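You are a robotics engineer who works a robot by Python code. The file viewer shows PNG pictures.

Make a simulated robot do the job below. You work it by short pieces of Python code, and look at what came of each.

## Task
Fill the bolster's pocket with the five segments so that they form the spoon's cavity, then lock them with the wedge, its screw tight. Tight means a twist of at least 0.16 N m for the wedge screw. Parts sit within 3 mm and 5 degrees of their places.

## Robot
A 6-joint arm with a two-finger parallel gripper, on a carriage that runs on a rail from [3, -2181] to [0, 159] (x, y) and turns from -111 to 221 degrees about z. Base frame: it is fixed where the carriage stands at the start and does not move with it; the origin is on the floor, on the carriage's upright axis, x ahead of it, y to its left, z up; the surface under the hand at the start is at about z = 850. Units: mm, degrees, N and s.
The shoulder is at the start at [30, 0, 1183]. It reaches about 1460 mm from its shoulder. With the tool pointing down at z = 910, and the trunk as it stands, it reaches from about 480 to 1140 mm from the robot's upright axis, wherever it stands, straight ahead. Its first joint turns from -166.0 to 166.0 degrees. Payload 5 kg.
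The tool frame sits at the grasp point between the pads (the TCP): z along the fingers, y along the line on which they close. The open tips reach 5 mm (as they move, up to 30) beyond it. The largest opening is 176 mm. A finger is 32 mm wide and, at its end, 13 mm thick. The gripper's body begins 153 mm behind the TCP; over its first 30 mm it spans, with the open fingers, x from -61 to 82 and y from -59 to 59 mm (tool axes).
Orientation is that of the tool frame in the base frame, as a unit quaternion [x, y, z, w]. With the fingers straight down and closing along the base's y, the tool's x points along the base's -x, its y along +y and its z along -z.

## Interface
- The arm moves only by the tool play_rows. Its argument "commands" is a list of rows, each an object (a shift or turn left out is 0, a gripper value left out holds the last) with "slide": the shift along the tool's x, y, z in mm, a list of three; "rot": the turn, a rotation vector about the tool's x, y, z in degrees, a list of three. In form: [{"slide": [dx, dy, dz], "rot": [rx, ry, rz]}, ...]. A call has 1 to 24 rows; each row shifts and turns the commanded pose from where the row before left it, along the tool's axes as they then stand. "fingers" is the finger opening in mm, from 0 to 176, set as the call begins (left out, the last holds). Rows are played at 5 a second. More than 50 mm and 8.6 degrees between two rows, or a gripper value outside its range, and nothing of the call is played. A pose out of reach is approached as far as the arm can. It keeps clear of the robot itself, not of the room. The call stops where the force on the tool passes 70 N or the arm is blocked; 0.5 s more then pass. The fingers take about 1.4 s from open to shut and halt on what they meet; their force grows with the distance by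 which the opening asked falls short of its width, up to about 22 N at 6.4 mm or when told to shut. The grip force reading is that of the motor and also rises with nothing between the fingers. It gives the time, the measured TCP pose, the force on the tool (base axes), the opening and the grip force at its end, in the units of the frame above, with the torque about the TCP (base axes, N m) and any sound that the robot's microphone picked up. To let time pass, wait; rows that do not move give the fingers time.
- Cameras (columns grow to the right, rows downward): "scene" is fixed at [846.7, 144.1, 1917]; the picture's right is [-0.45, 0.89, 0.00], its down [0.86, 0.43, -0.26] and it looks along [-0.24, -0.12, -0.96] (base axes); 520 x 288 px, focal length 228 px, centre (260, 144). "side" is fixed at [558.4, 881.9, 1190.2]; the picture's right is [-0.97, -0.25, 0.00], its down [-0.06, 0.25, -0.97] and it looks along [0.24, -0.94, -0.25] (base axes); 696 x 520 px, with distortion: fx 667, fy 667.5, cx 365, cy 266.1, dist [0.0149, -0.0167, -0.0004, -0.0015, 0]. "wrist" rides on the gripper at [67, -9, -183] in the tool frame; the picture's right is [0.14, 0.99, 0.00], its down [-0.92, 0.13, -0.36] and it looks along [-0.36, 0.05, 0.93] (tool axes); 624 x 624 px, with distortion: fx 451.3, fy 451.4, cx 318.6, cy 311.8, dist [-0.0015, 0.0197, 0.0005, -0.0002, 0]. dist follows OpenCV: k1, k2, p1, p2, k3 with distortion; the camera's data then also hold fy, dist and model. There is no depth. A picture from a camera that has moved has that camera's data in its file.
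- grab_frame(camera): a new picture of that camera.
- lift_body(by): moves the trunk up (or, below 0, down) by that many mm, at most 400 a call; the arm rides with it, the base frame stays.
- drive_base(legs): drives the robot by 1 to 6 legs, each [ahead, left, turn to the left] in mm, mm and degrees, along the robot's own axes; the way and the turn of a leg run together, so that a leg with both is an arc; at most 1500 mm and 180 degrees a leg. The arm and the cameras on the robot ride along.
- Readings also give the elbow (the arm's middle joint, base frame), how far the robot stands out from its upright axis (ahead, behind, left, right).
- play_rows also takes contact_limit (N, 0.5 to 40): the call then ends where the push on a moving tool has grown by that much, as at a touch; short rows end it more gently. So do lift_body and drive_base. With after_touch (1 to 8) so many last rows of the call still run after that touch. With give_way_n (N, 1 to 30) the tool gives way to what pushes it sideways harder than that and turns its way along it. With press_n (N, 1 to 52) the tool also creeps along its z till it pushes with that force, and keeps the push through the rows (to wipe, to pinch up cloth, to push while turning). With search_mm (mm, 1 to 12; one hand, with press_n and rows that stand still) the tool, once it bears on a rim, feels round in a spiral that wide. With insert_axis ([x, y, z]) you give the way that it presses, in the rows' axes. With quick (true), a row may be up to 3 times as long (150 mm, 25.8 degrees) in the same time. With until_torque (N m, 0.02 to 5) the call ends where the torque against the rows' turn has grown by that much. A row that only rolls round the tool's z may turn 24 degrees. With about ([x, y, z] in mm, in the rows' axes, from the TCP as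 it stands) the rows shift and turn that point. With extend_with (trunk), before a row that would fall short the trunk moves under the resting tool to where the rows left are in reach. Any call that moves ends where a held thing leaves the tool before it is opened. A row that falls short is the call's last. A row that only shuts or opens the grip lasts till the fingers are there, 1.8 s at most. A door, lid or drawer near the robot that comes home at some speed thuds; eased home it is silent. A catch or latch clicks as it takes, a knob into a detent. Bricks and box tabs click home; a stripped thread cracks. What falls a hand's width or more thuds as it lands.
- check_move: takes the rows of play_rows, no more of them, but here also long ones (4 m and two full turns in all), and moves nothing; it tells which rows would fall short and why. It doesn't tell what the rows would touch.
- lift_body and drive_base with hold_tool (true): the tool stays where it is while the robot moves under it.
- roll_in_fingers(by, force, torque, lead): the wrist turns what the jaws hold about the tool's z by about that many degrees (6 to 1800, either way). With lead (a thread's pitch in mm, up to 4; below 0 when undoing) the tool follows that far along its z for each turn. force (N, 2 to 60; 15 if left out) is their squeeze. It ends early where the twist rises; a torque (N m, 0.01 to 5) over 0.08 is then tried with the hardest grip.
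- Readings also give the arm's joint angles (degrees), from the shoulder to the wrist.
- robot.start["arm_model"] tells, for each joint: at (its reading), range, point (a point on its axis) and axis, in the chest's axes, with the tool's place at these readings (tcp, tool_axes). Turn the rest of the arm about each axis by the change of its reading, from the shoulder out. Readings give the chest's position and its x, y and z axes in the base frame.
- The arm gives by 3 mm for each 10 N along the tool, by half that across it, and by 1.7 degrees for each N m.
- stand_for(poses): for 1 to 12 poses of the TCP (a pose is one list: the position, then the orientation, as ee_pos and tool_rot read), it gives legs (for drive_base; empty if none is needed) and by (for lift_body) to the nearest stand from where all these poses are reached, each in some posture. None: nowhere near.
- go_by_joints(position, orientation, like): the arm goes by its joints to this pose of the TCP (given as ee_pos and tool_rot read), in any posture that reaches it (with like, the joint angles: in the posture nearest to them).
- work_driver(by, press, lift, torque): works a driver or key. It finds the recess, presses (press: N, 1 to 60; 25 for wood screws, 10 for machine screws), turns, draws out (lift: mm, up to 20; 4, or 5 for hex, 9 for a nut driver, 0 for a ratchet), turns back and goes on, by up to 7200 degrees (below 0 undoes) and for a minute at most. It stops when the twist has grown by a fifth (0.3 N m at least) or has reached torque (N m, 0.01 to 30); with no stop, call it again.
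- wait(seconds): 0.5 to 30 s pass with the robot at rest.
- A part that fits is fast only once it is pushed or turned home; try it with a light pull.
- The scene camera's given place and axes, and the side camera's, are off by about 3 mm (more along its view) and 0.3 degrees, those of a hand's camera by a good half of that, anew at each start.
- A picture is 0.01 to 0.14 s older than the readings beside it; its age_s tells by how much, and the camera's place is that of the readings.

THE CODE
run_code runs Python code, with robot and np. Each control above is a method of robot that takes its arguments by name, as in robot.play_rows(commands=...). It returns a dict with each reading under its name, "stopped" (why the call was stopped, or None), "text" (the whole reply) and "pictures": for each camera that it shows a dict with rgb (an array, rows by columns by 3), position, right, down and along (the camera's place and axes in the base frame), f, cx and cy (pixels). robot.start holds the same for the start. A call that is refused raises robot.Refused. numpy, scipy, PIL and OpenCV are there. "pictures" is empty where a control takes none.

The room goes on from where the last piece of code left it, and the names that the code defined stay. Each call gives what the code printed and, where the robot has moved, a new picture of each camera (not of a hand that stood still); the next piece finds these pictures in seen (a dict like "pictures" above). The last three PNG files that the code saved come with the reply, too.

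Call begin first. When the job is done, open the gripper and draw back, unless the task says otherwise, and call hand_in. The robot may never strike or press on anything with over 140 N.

Request:
begin()

```text
The code runs in /workdir/runs/start0.
time_s: 0.0
ee_pos: [699.0, -384.0, 1202.0]
tool_rot: [0.0, 1.0, 0.0, 0.0]
ft_force: [-0.7, 0.0, -0.8]
moment: [0.0, -0.01, 0.03]
opening: 176.0
finger_force: 0.2
joint angles: [29.9, 27.9, 0.0, 92.9, 0.0, 59.2, -29.9]
elbow: [330.6, -171.2, 1737.1]
trunk travel left (down, up): [-150.0, 200.0]
robot x, y, heading: [-1.7, 3.6, -0.1]
stands out: [767.0, 247.0, 389.0, 2412.0]
chest position: [0.3, 0.7, 1183.3]
chest axes: [[1.0, 0.0, 0.0], [0.0, 1.0, 0.0], [0.0, 0.0, 1.0]]
at 0 s; pictures: scene, wrist, side
```

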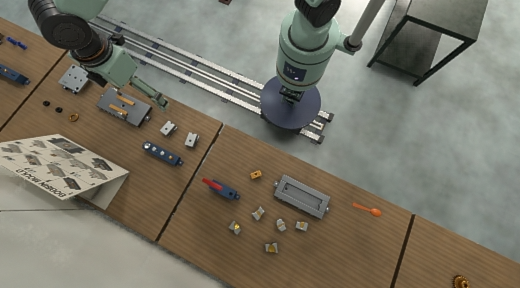

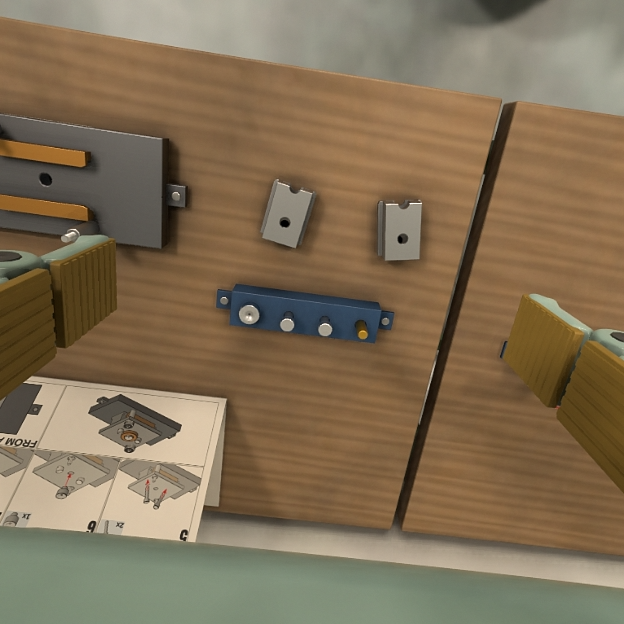

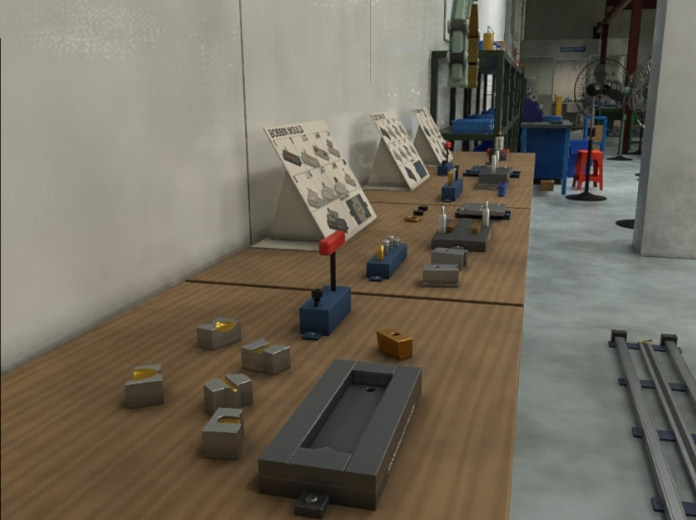

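```python
import numpy as np, cv2, json
from PIL import Image
from scipy.spatial.transform import Rotation as R
s=robot.start
for k,v in s.items():
    if k!='pictures': print(k, v)
for c,p in s['pictures'].items():
    print(c,{k:(v if k!='rgb' else v.shape) for k,v in p.items()})
def crop(p,x0,y0,x1,y1,sc,name):
    im=p['rgb'] if isinstance(p,dict) else p
    c=im[y0:y1,x0:x1]
    c=cv2.resize(c,None,fx=sc,fy=sc,interpolation=cv2.INTER_CUBIC)
    Image.fromarray(c).save(name)
crop(s['pictures']['scene'],180,150,400,270,5,'a.png')
crop(s['pictures']['side'],100,220,450,520,3,'b.png')
```

```text
stopped None
text time_s: 0.0
ee_pos: [699.0, -384.0, 1202.0]
tool_rot: [0.0, 1.0, 0.0, 0.0]
ft_force: [-0.7, 0.0, -0.8]
moment: [0.0, -0.01, 0.03]
opening: 176.0
finger_force: 0.2
joint angles: [29.9, 27.9, 0.0, 92.9, 0.0, 59.2, -29.9]
elbow: [330.6, -171.2, 1737.1]
trunk travel left (down, up): [-150.0, 200.0]
robot x, y, heading: [-1.7, 3.6, -0.1]
stands out: [767.0, 247.0, 389.0, 2412.0]
chest position: [0.3, 0.7, 1183.3]
chest axes: [[1.0, 0.0, 0.0], [0.0, 1.0, 0.0], [0.0, 0.0, 1.0]]
time_s 0.0
ee_pos [699.0, -384.0, 1202.0]
tool_rot [0.0, 1.0, 0.0, 0.0]
ft_force [-0.7, 0.0, -0.8]
moment [0.0, -0.01, 0.03]
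opening 176.0
finger_force 0.2
joint angles [29.9, 27.9, 0.0, 92.9, 0.0, 59.2, -29.9]
elbow [330.6, -171.2, 1737.1]
trunk travel left (down, up) [-150.0, 200.0]
robot x, y, heading [-1.7, 3.6, -0.1]
stands out [767.0, 247.0, 389.0, 2412.0]
chest position [0.3, 0.7, 1183.3]
chest axes [[1.0, 0.0, 0.0], [0.0, 1.0, 0.0], [0.0, 0.0, 1.0]]
arm_model {'at': [29.86, 27.86, 0.0, 92.9, 0.0, 59.24, -29.86], 'range': [[-164.0, 164.0], [-84.0, 118.0], [0.0, 0.0], [2.0, 147.0], [-164.0, 164.0], [-115.0, 115.0], [-172.0, 172.0]], 'point': [[30.0, 0.0, -178.0], [30.0, 0.0, 0.0], [109.0, -45.3, 172.3], [327.8, -170.9, 553.3], [459.9, -246.8, 515.0], [698.3, -383.6, 351.4], [698.3, -383.6, 281.4]], 'axis': [[0.0, 0.0, -1.0], [0.4978, 0.8673, 0.0], [0.0, 0.0, 0.0], [0.4978, 0.8673, 0.0], [0.7453, -0.4278, -0.5114], [0.4978, 0.8673, -0.0001], [0.0, -0.0001, -1.0]], 'slides': [False, False, False, False, False, False, False], 'tcp': [698.3, -383.7, 18.4], 'tool_axes': [[-1.0, -0.0001, 0.0], [-0.0001, 1.0, -0.0001], [0.0, -0.0001, -1.0]]}
scene {'position': array([ 846.7,  144.1, 1917. ]), 'right': array([-0.4493,  0.8934,  0.    ]), 'down': array([ 0.8617,  0.4334, -0.2639]), 'along': array([-0.2358, -0.1186, -0.9645]), 'f': 227.5, 'cx': 260.0, 'cy': 144.0, 'age_s': 0.134, 'rgb': (288, 520, 3)}
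wrist {'position': array([ 631. , -393.9, 1386.2]), 'right': array([-1.399e-01,  9.902e-01,  8.000e-04]), 'down': array([0.9226, 0.13  , 0.3633]), 'along': array([ 0.3597,  0.0516, -0.9316]), 'f': 451.3, 'cx': 318.6, 'cy': 311.8, 'fy': 451.4, 'dist': array([-0.0015,  0.0197,  0.0005, -0.0002,  0.    ]), 'model': 'radial', 'age_s': 0.138, 'rgb': (624, 624, 3)}
side {'position': array([ 558.4,  881.9, 1190.2]), 'right': array([-0.9691, -0.2468,  0.    ]), 'down': array([-0.0629,  0.2468, -0.967 ]), 'along': array([ 0.2387, -0.9371, -0.2547]), 'f': 667.0, 'cx': 365.0, 'cy': 266.1, 'fy': 667.5, 'dist': array([ 0.0149, -0.0167, -0.0004, -0.0015,  0.    ]), 'model': 'radial', 'age_s': 0.128, 'rgb': (520, 696, 3)}
at 0 s; pictures: a.png, b.png
```

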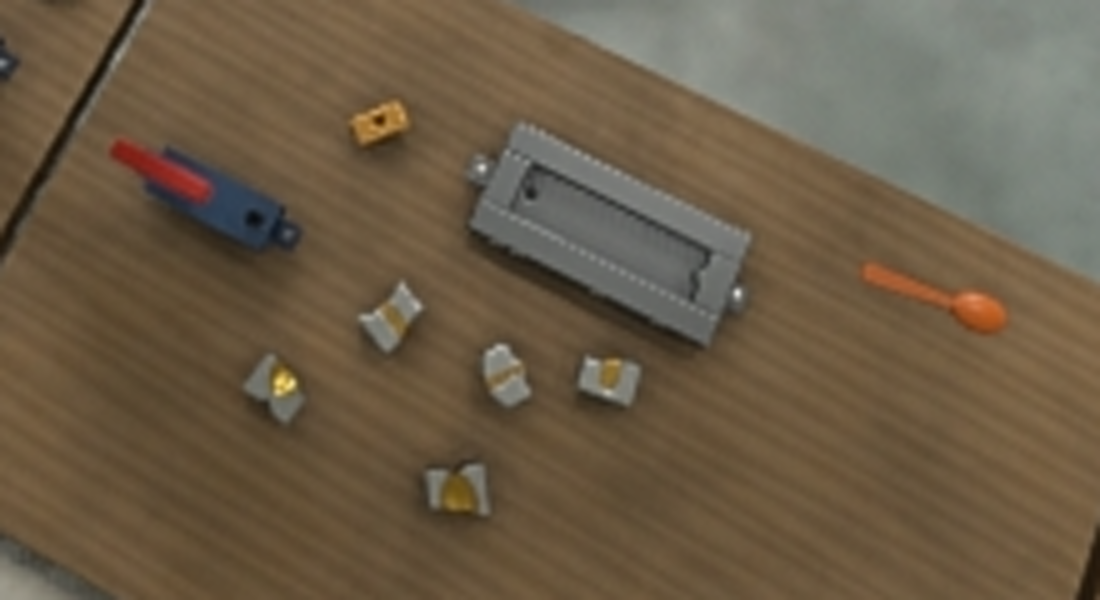

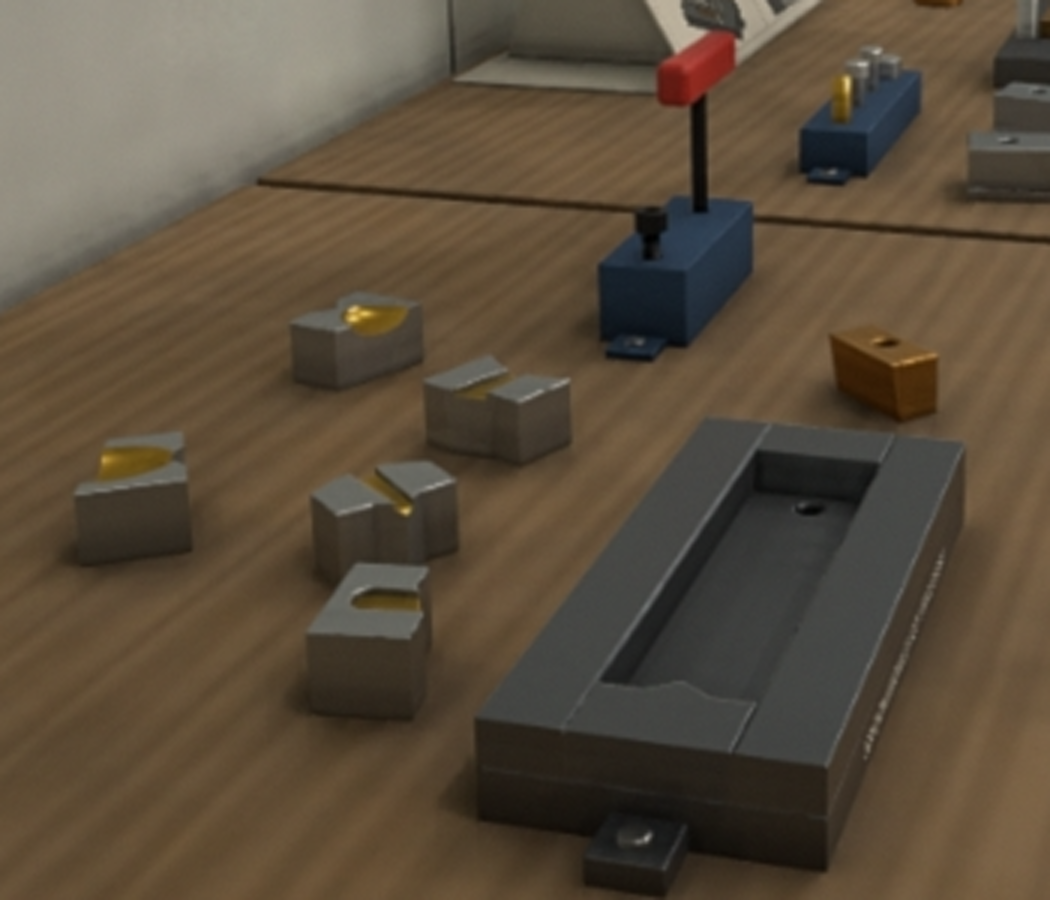

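```python
def Kd(p):
    K=np.array([[p['f'],0,p['cx']],[0,p.get('fy',p['f']),p['cy']],[0,0,1.]])
    return K, np.array(p.get('dist',np.zeros(5)),float)
def Rc(p): return np.stack([p['right'],p['down'],p['along']],1)
def ray(p,uv):
    K,d=Kd(p)
    uv=np.array(uv,float).reshape(-1,1,2)
    n=cv2.undistortPoints(uv,K,d).reshape(-1,2)
    v=np.c_[n,np.ones(len(n))]@Rc(p).T
    return v
def bp(p,uv,z):
    v=ray(p,uv); o=np.array(p['position'])
    t=(z-o[2])/v[:,2]
    r=o+v*t[:,None]
    return r if len(r)>1 else r[0]
def proj(p,X):
    K,d=Kd(p)
    X=np.array(X,float).reshape(-1,3)
    Xc=(X-p['position'])@Rc(p)
    uv,_=cv2.projectPoints(Xc,np.zeros(3),np.zeros(3),K,d)
    return uv.reshape(-1,2)
def tri(obs):
    A=np.zeros((3,3));b=np.zeros(3)
    for p,uv in obs:
        v=ray(p,uv)[0];v/=np.linalg.norm(v)
        M=np.eye(3)-np.outer(v,v);A+=M;b+=M@p['position']
    X=np.linalg.solve(A,b)
    return X,[np.round(proj(p,X)[0]-uv,1) for p,uv in obs]
np.set_printoptions(suppress=True,precision=2,linewidth=150)
sc=s['pictures']['scene'];sd=s['pictures']['side']
def A(u,v): return (180+(u+.5)/5-.5,150+(v+.5)/5-.5)
def B(u,v): return (100+(u+.5)/3-.5,220+(v+.5)/3-.5)
for n,a,b in [('wedge',(380,121),(886,343)),('segA',(280,385),(372,318)),('segB',(392,318),(490,383)),('segC',(458,490),(135,462)),('segD',(505,376),(390,490)),('segE',(610,375),(385,598)),('key',(160,170),(697,55)),('screw',(255,217),(651,213)),('hole',(531,191),(809,508)),('c1',(520,125),(964,445)),('c2',(750,235),(830,767)),('c3',(707,345),(477,718)),('c4',(470,228),(708,421))]:
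    print(n,tri([(sc,A(*a)),(sd,B(*b))]))
print(bp(sc,A(870,272),855),bp(sc,A(1000,318),855))
```

```text
wedge (array([726.91,  61.48, 876.22]), [array([ 0. , -0.2]), array([-0.6,  0.1])])
segA (array([966.35,  86.51, 875.65]), [array([ 0.1, -0.9]), array([-2.8, -0. ])])
segB (array([877.22, 149.62, 876.68]), [array([-0. ,  0.1]), array([ 0.3, -0. ])])
segC (array([975.18, 261.46, 878.35]), [array([-0. , -0.1]), array([-0.4, -0. ])])
segD (array([874.08, 257.59, 876.41]), [array([ 0. , -0.5]), array([-1.8,  0. ])])
segE (array([834.62, 338.84, 878.95]), [array([0. , 0.1]), array([ 0.4, -0. ])])
key (array([855.06, -74.46, 971.26]), [array([ 0. , -0.2]), array([-0.6,  0. ])])
screw (array([854.08,   5.32, 910.57]), [array([ 0. , -0.1]), array([-0.3,  0. ])])
hole (array([722.67, 212.85, 866.37]), [array([-0. ,  0.2]), array([ 0.9, -0.1])])
c1 (array([672.92, 177.3 , 881.77]), [array([ 0.1, -0.3]), array([-1.3,  0.2])])
c2 (array([670.83, 401.79, 880.4 ]), [array([0., 0.]), array([ 0., -0.])])
c3 (array([774.59, 403.51, 881.45]), [array([0. , 0.1]), array([ 0.6, -0. ])])
c4 (array([775.64, 176.35, 880.71]), [array([ 0. , -0.4]), array([-1.4,  0.1])])
[648.09 517.17 855.  ] [633.34 634.97 855.  ]
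at 0 s; pictures: none, as the robot has not moved
```

```python
last=dict(s)
def upd(r):
    global last
    last=r
    return r
def pose(r=None):
    r=r or last
    return np.array(r['ee_pos'],float),R.from_quat(r['tool_rot'])
R0=R.from_quat([0,1,0,0])
def Rdown(yaw=0,tilt=0):
    # yaw about base z; tilt about tool y (+ makes camera look more straight down)
    return R.from_euler('z',yaw,degrees=True)*R0*R.from_euler('y',tilt,degrees=True)
def mkrows(p0,r0,p1,r1,step=40,astep=7):
    d=np.array(p1,float)-p0; rv=(r0.inv()*r1).as_rotvec()
    n=int(max(1,np.ceil(np.linalg.norm(d)/step),np.ceil(np.degrees(np.linalg.norm(rv))/astep)))
    rows=[];rc=r0
    for i in range(n):
        rows.append({'slide':[float(x) for x in rc.inv().apply(d/n)],'rot':[float(x) for x in np.degrees(rv/n)]})
        rc=rc*R.from_rotvec(rv/n)
    return rows
def show(r=None):
    r=r or last
    p,q=pose(r)
    e=(q*R0.inv()).as_euler('xyz',degrees=True)
    print('t',r['time_s'],'pos',p,'rpy',e,'F',r['ft_force'],'M',r['moment'],'open',r['opening'],'gf',r['finger_force'],'stop',r['stopped'], r.get('sound',''))
def move(p1,r1=None,step=40,astep=7,quiet=False,**kw):
    p0,r0=pose()
    if r1 is None: r1=r0
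    rows=mkrows(p0,r0,p1,r1,step,astep)
    while rows:
        r=upd(robot.play_rows(commands=rows[:24],**kw)); rows=rows[24:]
        if r['stopped']: break
    if not quiet: show()
    return r
r=move([800,200,1150],Rdown(0,0))
print(r['text'])
```

```text
t 3.6 pos [ 797.4  200.  1148.6] rpy [-0.34  0.    0.  ] F [-1.0, 0.2, 0.3] M [0.03, 0.01, 0.0] open 176.0 gf 0.1 stop None 
time_s: 3.6
ee_pos: [797.4, 200.0, 1148.6]
tool_rot: [0.0, 1.0, -0.003, 0.0]
ft_force: [-1.0, 0.2, 0.3]
moment: [0.03, 0.01, 0.0]
opening: 176.0
finger_force: 0.1
joint angles: [-14.7, 31.8, 0.0, 92.8, -0.4, 55.5, 15.0]
elbow: [397.1, 97.6, 1714.8]
joints allow a turn about the tool's z of: [150.0, -180.0]
trunk travel left (down, up): [-150.0, 200.0]
robot x, y, heading: [-1.7, 3.6, -0.1]
stands out: [861.0, 247.0, 389.0, 2412.0]
chest position: [0.3, 0.6, 1183.3]
chest axes: [[1.0, -0.0001, 0.0], [0.0001, 1.0, 0.0], [0.0, 0.0, 1.0]]
at 4 s; pictures: scene, wrist, side
```

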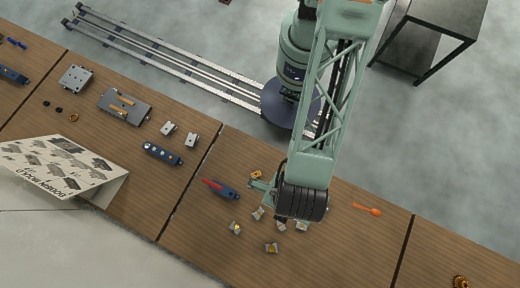

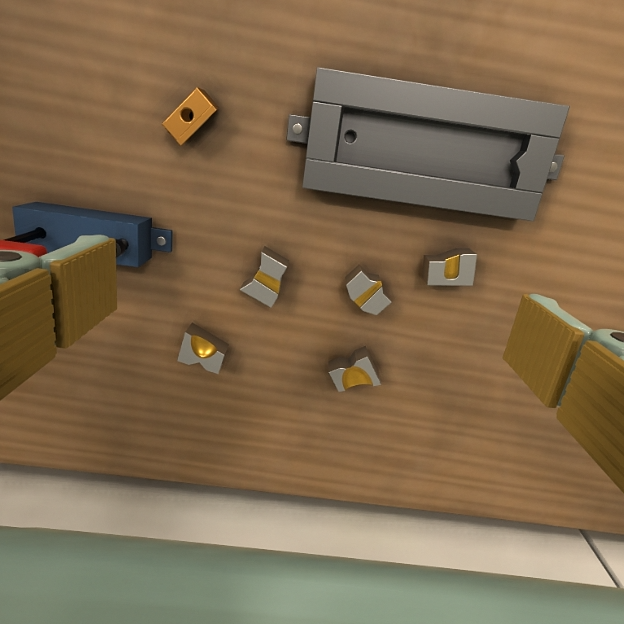

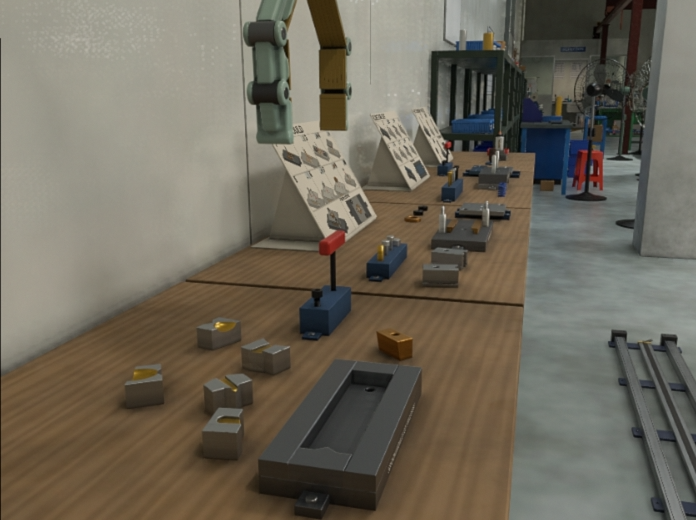

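```python
PICS={}
def snap(name,cam='wrist'):
    r=robot.grab_frame(camera=cam)
    p=r['pictures'][cam]; p=dict(p)
    p['ee']=pose(r) if 'ee_pos' in r else pose()
    PICS[name]=p
    return p
p=snap('ov1'); print(p.keys(), p['position'], p['ee'][0])
def goto(p1,r1=None,tol=0.6,n=2,**kw):
    if r1 is None: r1=pose()[1]
    move(p1,r1,quiet=True,**kw)
    for i in range(n):
        p,q=pose()
        if last['stopped']: break
        if np.linalg.norm(p-p1)<tol and np.degrees((q.inv()*r1).magnitude())<0.2: break
        move(p1,r1,quiet=True,**kw)
    show()
move([730,290,960],Rdown(0,0))
snap('bol1')
r=upd(robot.play_rows(commands=[{'slide':[0,0,0]}]));show()
r=upd(robot.play_rows(commands=[{'slide':[0,0,0]}]));show()
crop(PICS['bol1'],0,100,624,450,2,'a.png')
```

```text
dict_keys(['position', 'right', 'down', 'along', 'f', 'cx', 'cy', 'fy', 'dist', 'model', 'age_s', 'rgb', 'ee']) [ 729.   190.3 1331.5] [ 797.4  200.  1148.6]
t 5.3 pos [729.8 290.1 960.1] rpy [-0.11  0.    0.  ] F [0.7, 0.1, 0.7] M [0.05, -0.03, 0.01] open 176.0 gf 0.0 stop None 
t 5.6 pos [729.8 290.1 960.1] rpy [ 0.11 -0.11  0.11] F [-0.3, 0.2, 0.2] M [0.0, 0.03, -0.01] open 176.0 gf 0.0 stop None 
t 5.9 pos [730.  290.1 960.3] rpy [ 0.23 -0.11  0.11] F [-0.4, 0.1, -0.1] M [0.01, -0.02, 0.0] open 176.0 gf 0.0 stop None
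at 6 s; pictures: scene, wrist, side, a.png
```

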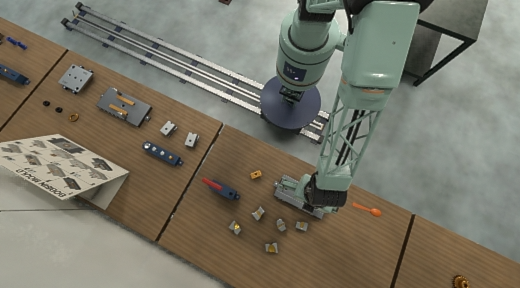

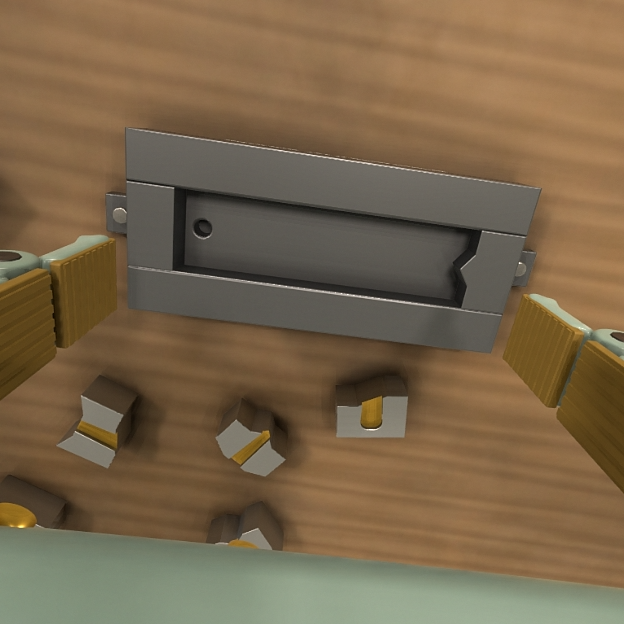

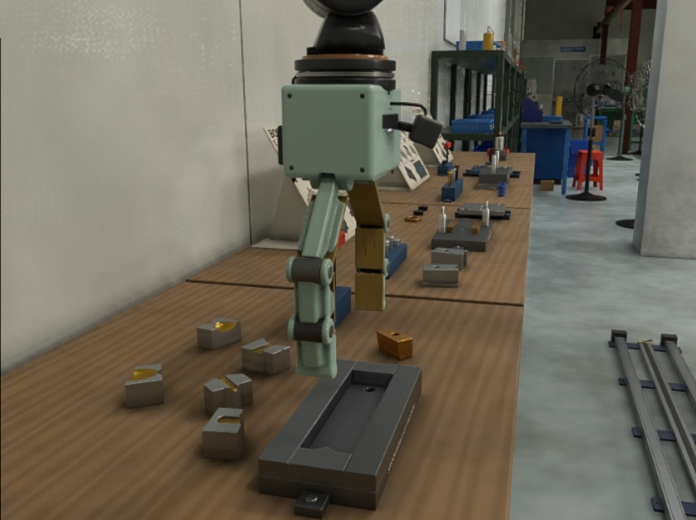

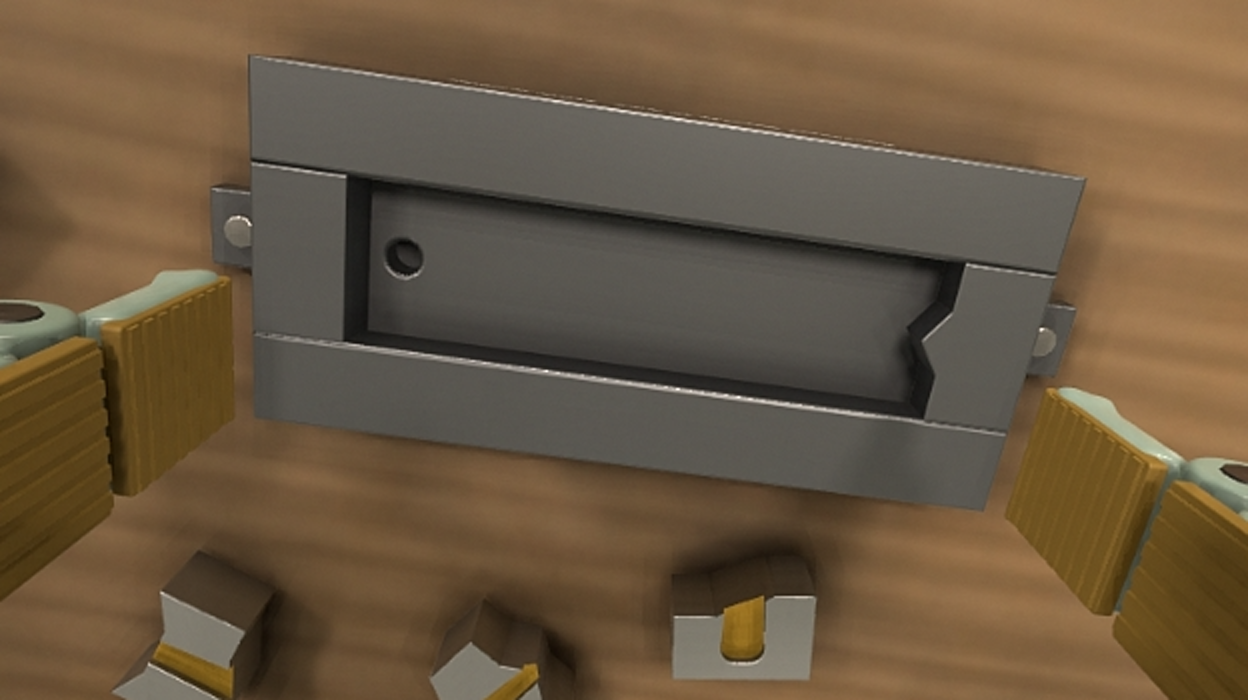

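```python
print(bp(PICS['ov1'],[(0,465),(300,497),(600,532)],850))
seg0={'A':(966,86),'B':(877,150),'C':(975,261),'D':(874,258),'E':(835,339),'W':(727,61)}
def ortho(p,c,z,half=40,sc=10,hy=None):
    # image: right = +y, down = +x
    hy=hy or half
    ys=c[1]+(np.arange(int(2*hy*sc))+.5)/sc-hy; xs=c[0]+(np.arange(int(2*half*sc))+.5)/sc-half
    X,Y=np.meshgrid(xs,ys,indexing='ij')
    uv=proj(p,np.c_[X.ravel(),Y.ravel(),np.full(X.size,z)]).astype(np.float32).reshape(X.shape+(2,))
    return cv2.remap(p['rgb'],uv[...,0],uv[...,1],cv2.INTER_CUBIC)
for n in 'EDB':
    c=seg0[n]
    move([c[0]+55,c[1]+9,925],Rdown(0,0)); robot.wait(seconds=0.5)
    snap('top'+n)
Image.fromarray(np.hstack([ortho(PICS['top'+n],seg0[n],878,35,7) for n in 'EDB'])).save('a.png')
```

```text
[[1185.96 -170.86  850.  ]
 [1185.44  225.73  850.  ]
 [1185.76  647.48  850.  ]]
t 7.4 pos [890.7 347.4 924.9] rpy [0.   0.69 0.  ] F [0.2, -0.7, 0.3] M [-0.01, -0.04, 0.02] open 176.0 gf 0.0 stop None 
t 8.9 pos [929.8 266.2 926. ] rpy [ 0.46 -0.46  0.11] F [0.0, -0.2, 0.4] M [-0.01, 0.01, -0.02] open 176.0 gf 0.1 stop None 
t 10.4 pos [930.5 158.8 925.7] rpy [ 0.23 -0.46 -0.23] F [-0.1, 0.0, 0.6] M [-0.03, -0.04, -0.03] open 176.0 gf 0.0 stop None
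at 11 s; pictures: scene, wrist, side, a.png
```

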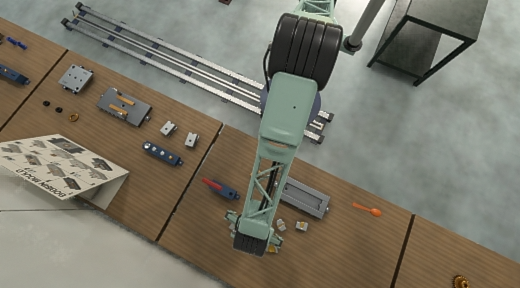

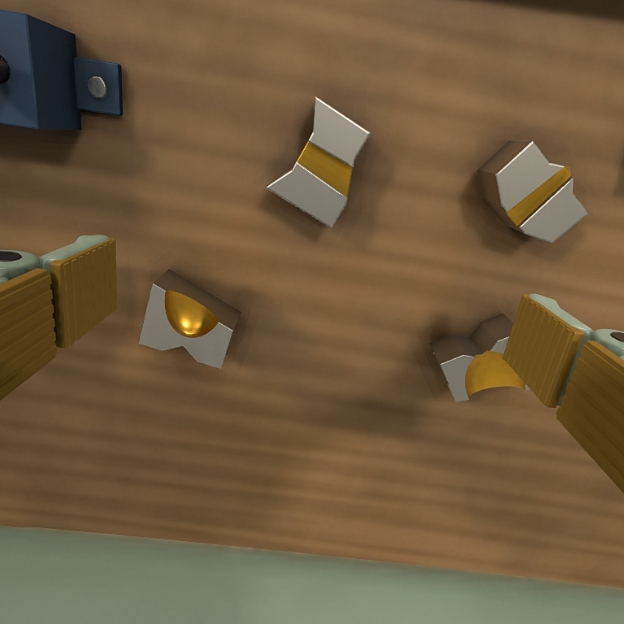

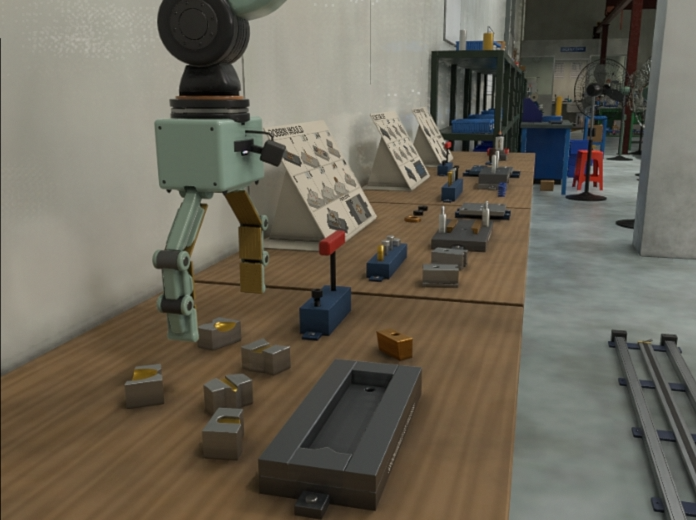

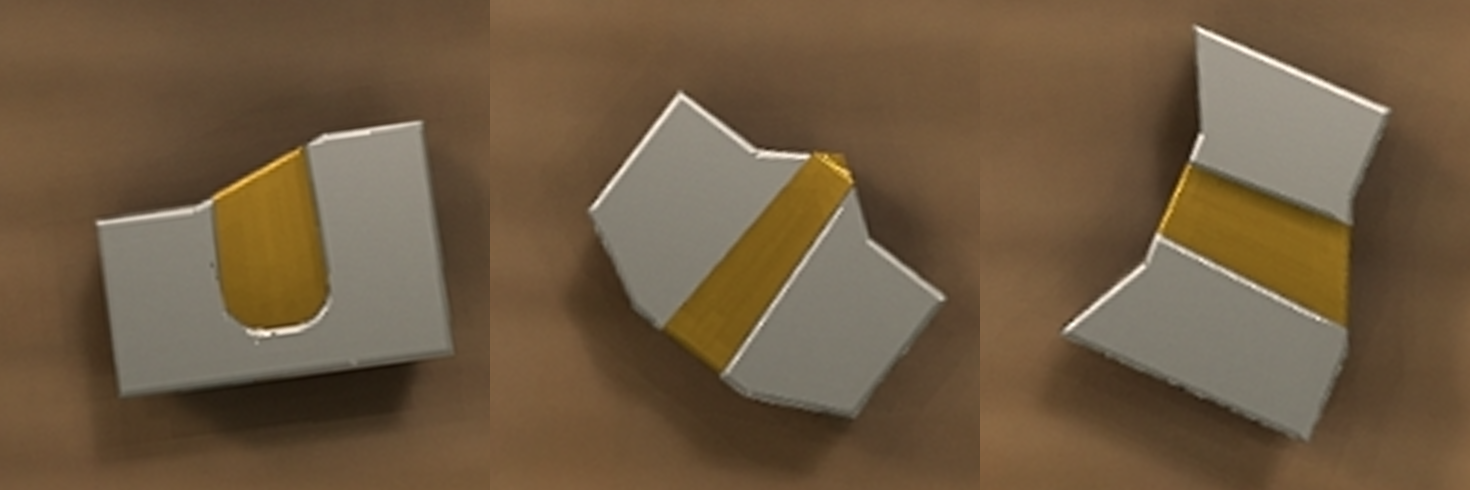

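```python
for n in 'CA':
    c=seg0[n]
    move([c[0]+55,c[1]+9,925],Rdown(0,0)); upd(robot.wait(seconds=0.5));show()
    snap('top'+n)
move([1021,130,1030]); move([782,100,1030]); move([782,70,935],Rdown(0,0)); upd(robot.wait(seconds=0.5));show()
snap('topW')
Image.fromarray(np.hstack([ortho(PICS['top'+n],seg0[n],878,35,7) for n in 'CAW'])).save('a.png')
```

```text
t 12.2 pos [1029.4  271.3  921.3] rpy [-0.92  0.46  0.11] F [0.7, -0.3, 0.4] M [-0.03, 0.04, -0.01] open 176.0 gf 0.0 stop None 
t 12.7 pos [1029.4  271.5  921. ] rpy [-0.57  0.12  0.11] F [0.4, 0.1, 0.6] M [-0.01, 0.02, 0.0] open 176.0 gf 0.0 stop None 
t 14.1 pos [1021.9   94.1  927.6] rpy [ 0.34 -0.    0.23] F [0.0, -0.1, 0.2] M [-0.01, 0.02, -0.02] open 176.0 gf 0.1 stop None 
t 14.6 pos [1021.9   94.4  927.9] rpy [-0.11 -0.11  0.11] F [-0.1, 0.3, 0.2] M [0.0, -0.01, -0.02] open 176.0 gf 0.1 stop None 
t 15.6 pos [1022.   132.3 1029.3] rpy [-0.23 -0.23  0.12] F [1.0, 0.7, 0.2] M [-0.01, 0.11, -0.04] open 176.0 gf 0.1 stop None 
t 17.5 pos [ 780.8  101.5 1033.9] rpy [ 0.   -0.23  0.  ] F [-0.8, -0.4, 0.1] M [0.0, 0.0, 0.01] open 176.0 gf 0.0 stop None 
t 18.6 pos [782.3  68.2 931.6] rpy [0.23 0.23 0.  ] F [0.1, -0.1, -0.5] M [0.03, -0.09, 0.01] open 176.0 gf 0.0 stop None 
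t 19.1 pos [782.6  68.3 931.5] rpy [0.   0.11 0.23] F [0.2, 0.3, -0.6] M [0.01, 0.02, -0.02] open 176.0 gf 0.0 stop None
at 19 s; pictures: scene, wrist, side, a.png
```

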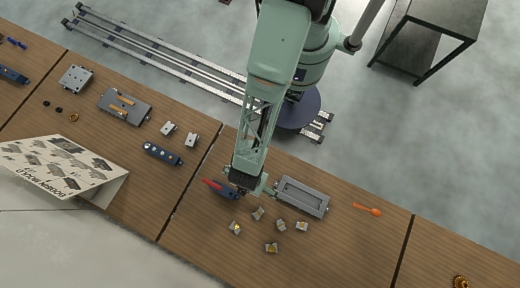

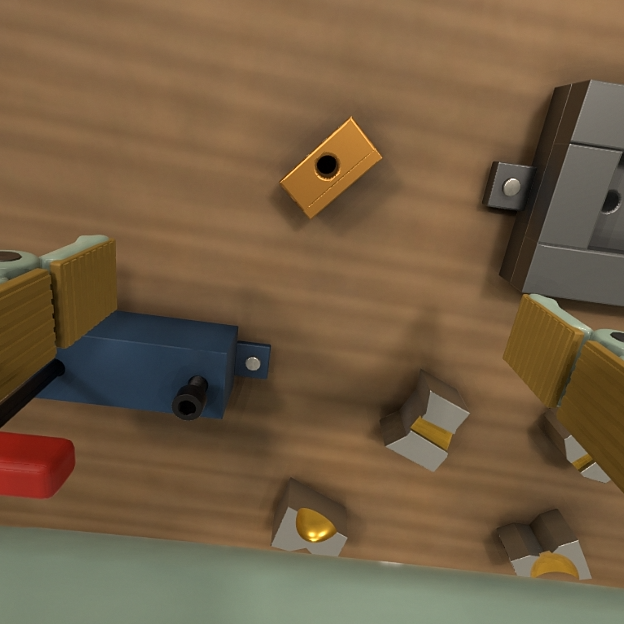

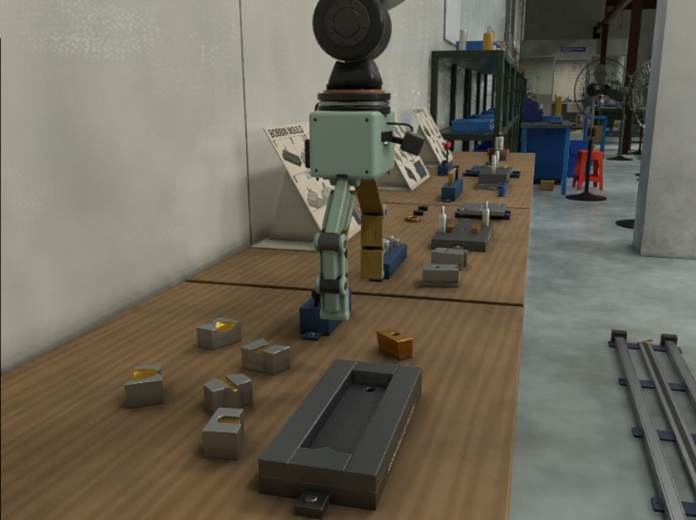

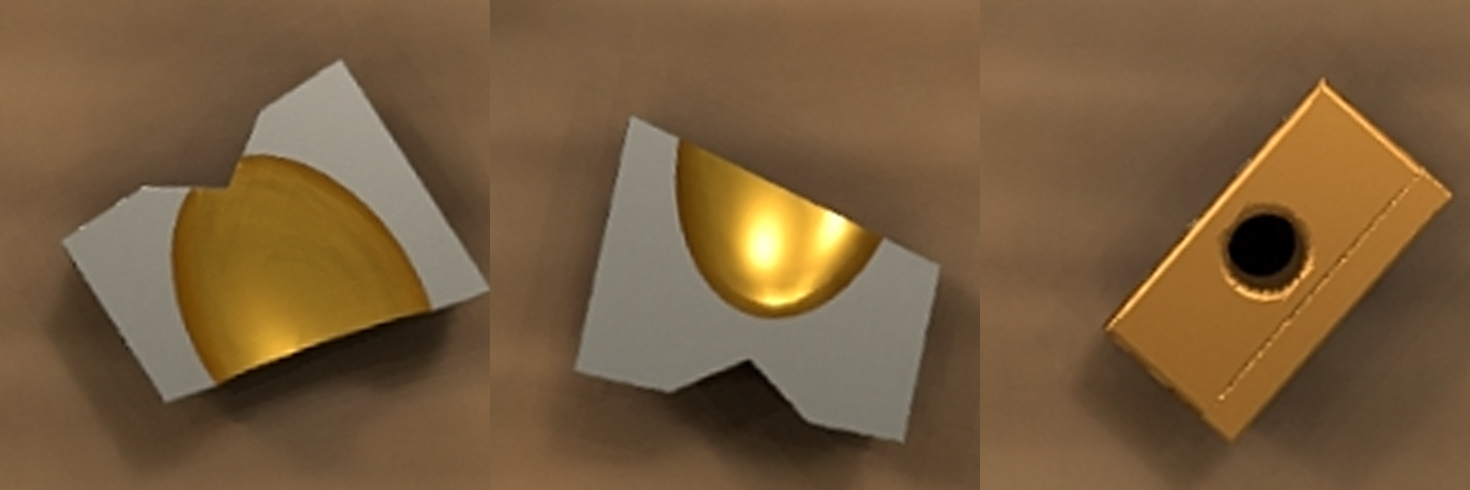

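```python
def settle(t=0.5):
    return upd(robot.wait(seconds=t))
def goto(p1,r1=None,tol=0.4,atol=0.25,n=2,verbose=True,**kw):
    p1=np.array(p1,float)
    if r1 is None: r1=pose()[1]
    r=move(p1,r1,quiet=True,**kw)
    if r['stopped']: show(); return r
    settle()
    kw.pop('fingers',None)
    for i in range(n):
        p,q=pose()
        if np.linalg.norm(p-p1)<tol and np.degrees((q.inv()*r1).magnitude())<atol: break
        r=move(p1,r1,quiet=True,**kw)
        if r['stopped']: show(); return r
        settle()
    if verbose: show()
    return last
move([782,100,1000])
for i,(yaw,c,z) in enumerate([(0,(745,290),930),(60,(735,330),940),(120,(700,330),950),(-60,(740,260),940),(-120,(700,260),950)]):
    goto([c[0],c[1],z+40],Rdown(yaw),n=0,verbose=False)
    goto([c[0],c[1],z],Rdown(yaw),n=1)
    snap('cal%d'%i); print(last['joint angles'])
Image.fromarray(np.vstack([np.hstack([PICS['cal%d'%i]['rgb'] for i in (0,1,2)]),np.hstack([PICS[i]['rgb'] for i in ('cal3','cal4','bol1')])])).save('a.png')
```

```text
t 19.9 pos [ 781.5  103.3 1001.7] rpy [-0.46  0.23  0.11] F [1.3, 0.8, -0.4] M [-0.01, 0.11, 0.0] open 176.0 gf 0.0 stop None 
t 24.1 pos [746.2 290.7 930.8] rpy [ 0.11 -0.11 -0.  ] F [-0.1, -0.4, 1.0] M [-0.02, 0.0, 0.02] open 176.0 gf 0.1 stop None 
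[-22.0, 42.8, 0.0, 103.5, 0.1, 33.7, 22.0]
t 29.1 pos [735.3 329.1 941.1] rpy [ 0.    0.   59.75] F [-0.6, 0.3, 0.1] M [-0.01, 0.03, 0.02] open 176.0 gf 0.0 stop None 
[-25.0, 42.4, 0.0, 102.5, 0.0, 35.1, -34.8]
t 34.2 pos [699.9 328.8 949.3] rpy [  0.07  -0.36 120.  ] F [0.7, -0.1, -1.3] M [-0.01, 0.01, 0.06] open 176.0 gf 0.1 stop None 
[-26.0, 40.0, 0.0, 106.9, 0.7, 33.1, -94.6]
t 42.8 pos [739.7 259.5 939.8] rpy [  0.16  -0.04 -59.85] F [0.2, 0.5, -0.2] M [-0.01, 0.01, -0.02] open 176.0 gf 0.1 stop None 
[-20.0, 41.0, 0.0, 106.0, 0.1, 32.8, 79.8]
t 47.9 pos [702.  258.5 950.7] rpy [  -0.21   -0.14 -120.15] F [0.6, 0.8, -0.2] M [0.01, 0.01, 0.02] open 176.1 gf 0.0 stop None 
[-21.1, 38.5, 0.0, 110.6, 0.2, 31.1, 141.1]
at 48 s; pictures: scene, wrist, side, a.png
```

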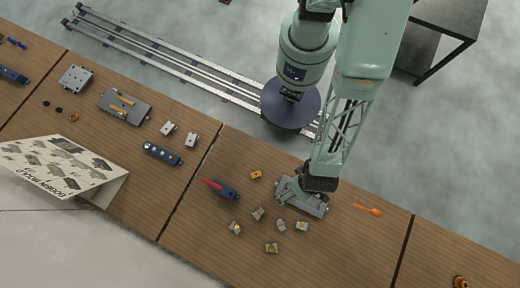

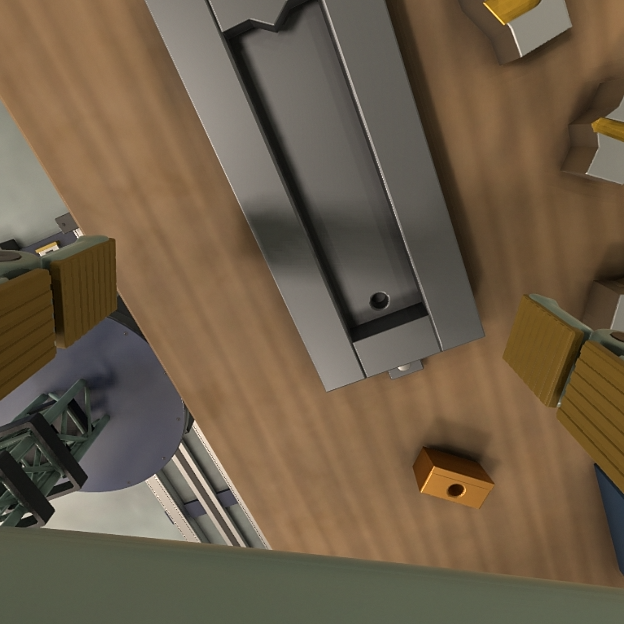

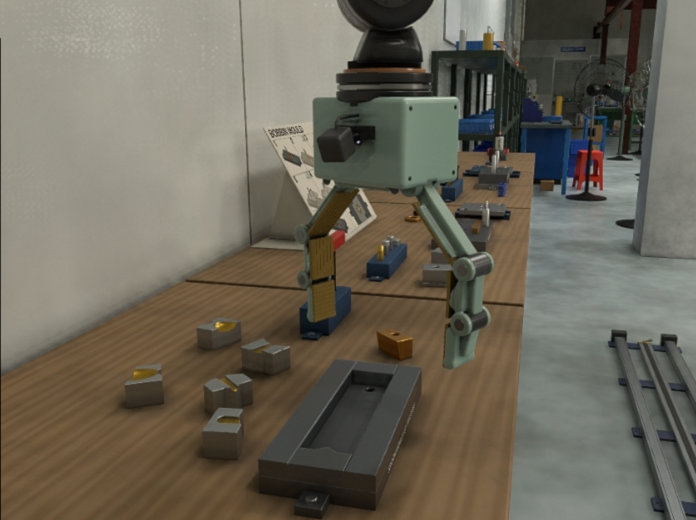

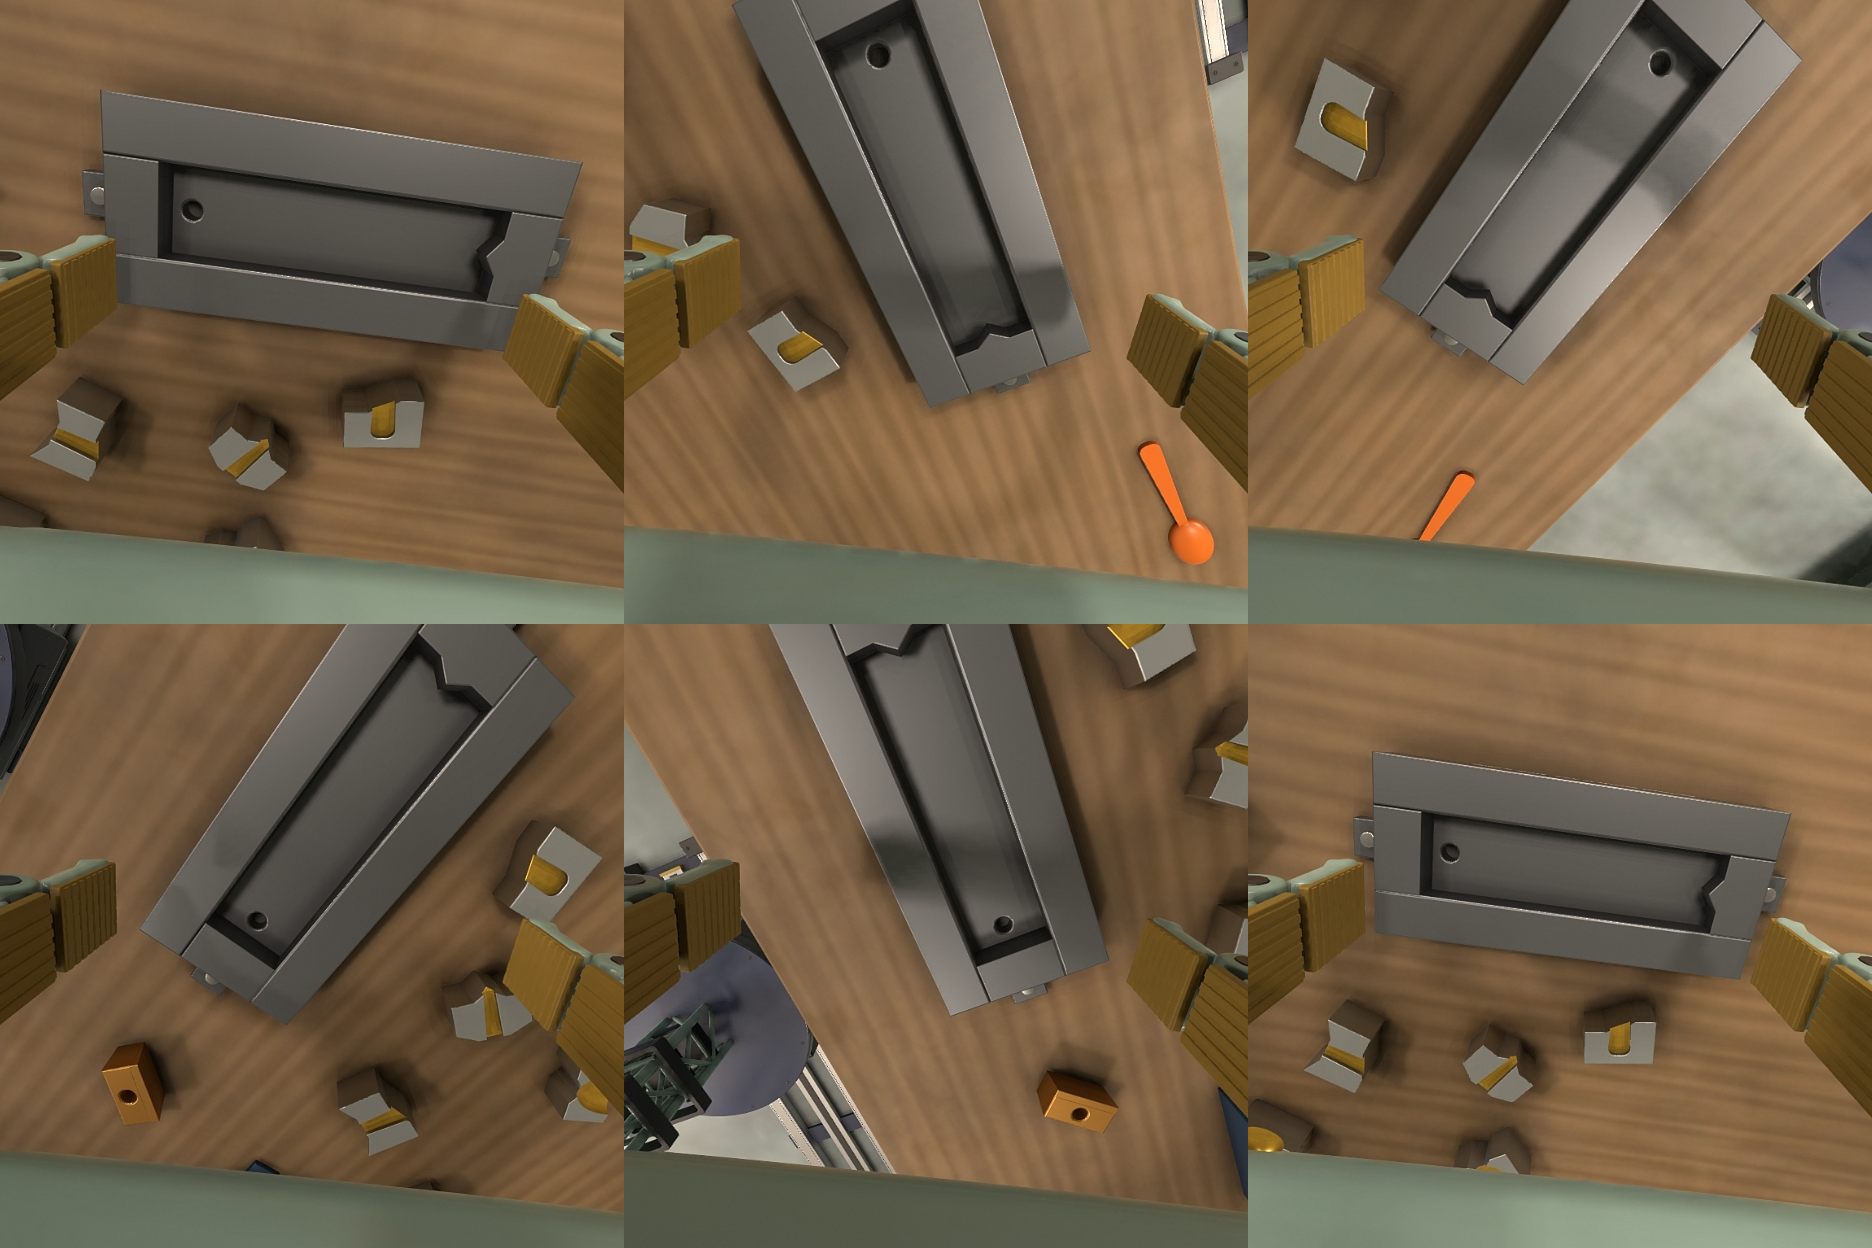

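```python
def grid(im,c,half,hy,sc,step=10):
    im=im.copy()
    for x in np.arange(np.ceil((c[0]-half)/step)*step,c[0]+half,step):
        v=int(round((x-c[0]+half)*sc-.5)); cv2.line(im,(0,v),(12,v),(0,255,255),1); cv2.putText(im,'%d'%x,(14,v+4),0,0.4,(0,255,255),1)
    for y in np.arange(np.ceil((c[1]-hy)/step)*step,c[1]+hy,step):
        u=int(round((y-c[1]+hy)*sc-.5)); cv2.line(im,(u,0),(u,12),(0,255,255),1); cv2.putText(im,'%d'%y,(u-12,24),0,0.4,(0,255,255),1)
    return im
c=(723,290)
Image.fromarray(np.vstack([grid(ortho(PICS[n],c,881,62,5,135),c,62,135,5) for n in ('cal0','cal1')])).save('a.png')
Image.fromarray(np.vstack([grid(ortho(PICS[n],c,881,62,5,135),c,62,135,5) for n in ('cal2','cal4')])).save('b.png')
for n in ['cal0','cal1','cal2','cal3','cal4','topA']:
    p=PICS[n]; e,q=p['ee']; print(q.inv().apply(p['position']-e), (q.inv()*R.from_matrix(Rc(p))).as_rotvec(degrees=True))
```

```text
[  67.13   -8.83 -183.55] [-17.34 -15.1   81.12]
[  67.46  -10.18 -183.4 ] [-17.51 -15.1   80.97]
[  65.73   -9.19 -184.72] [-17.46 -15.34  80.94]
[  66.63  -10.9  -184.18] [-17.39 -15.1   81.03]
[  65.09  -10.89 -183.32] [-17.44 -15.24  81.06]
[  66.55   -9.23 -183.62] [-17.44 -15.14  80.9 ]
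at 48 s; pictures: a.png, b.png
```

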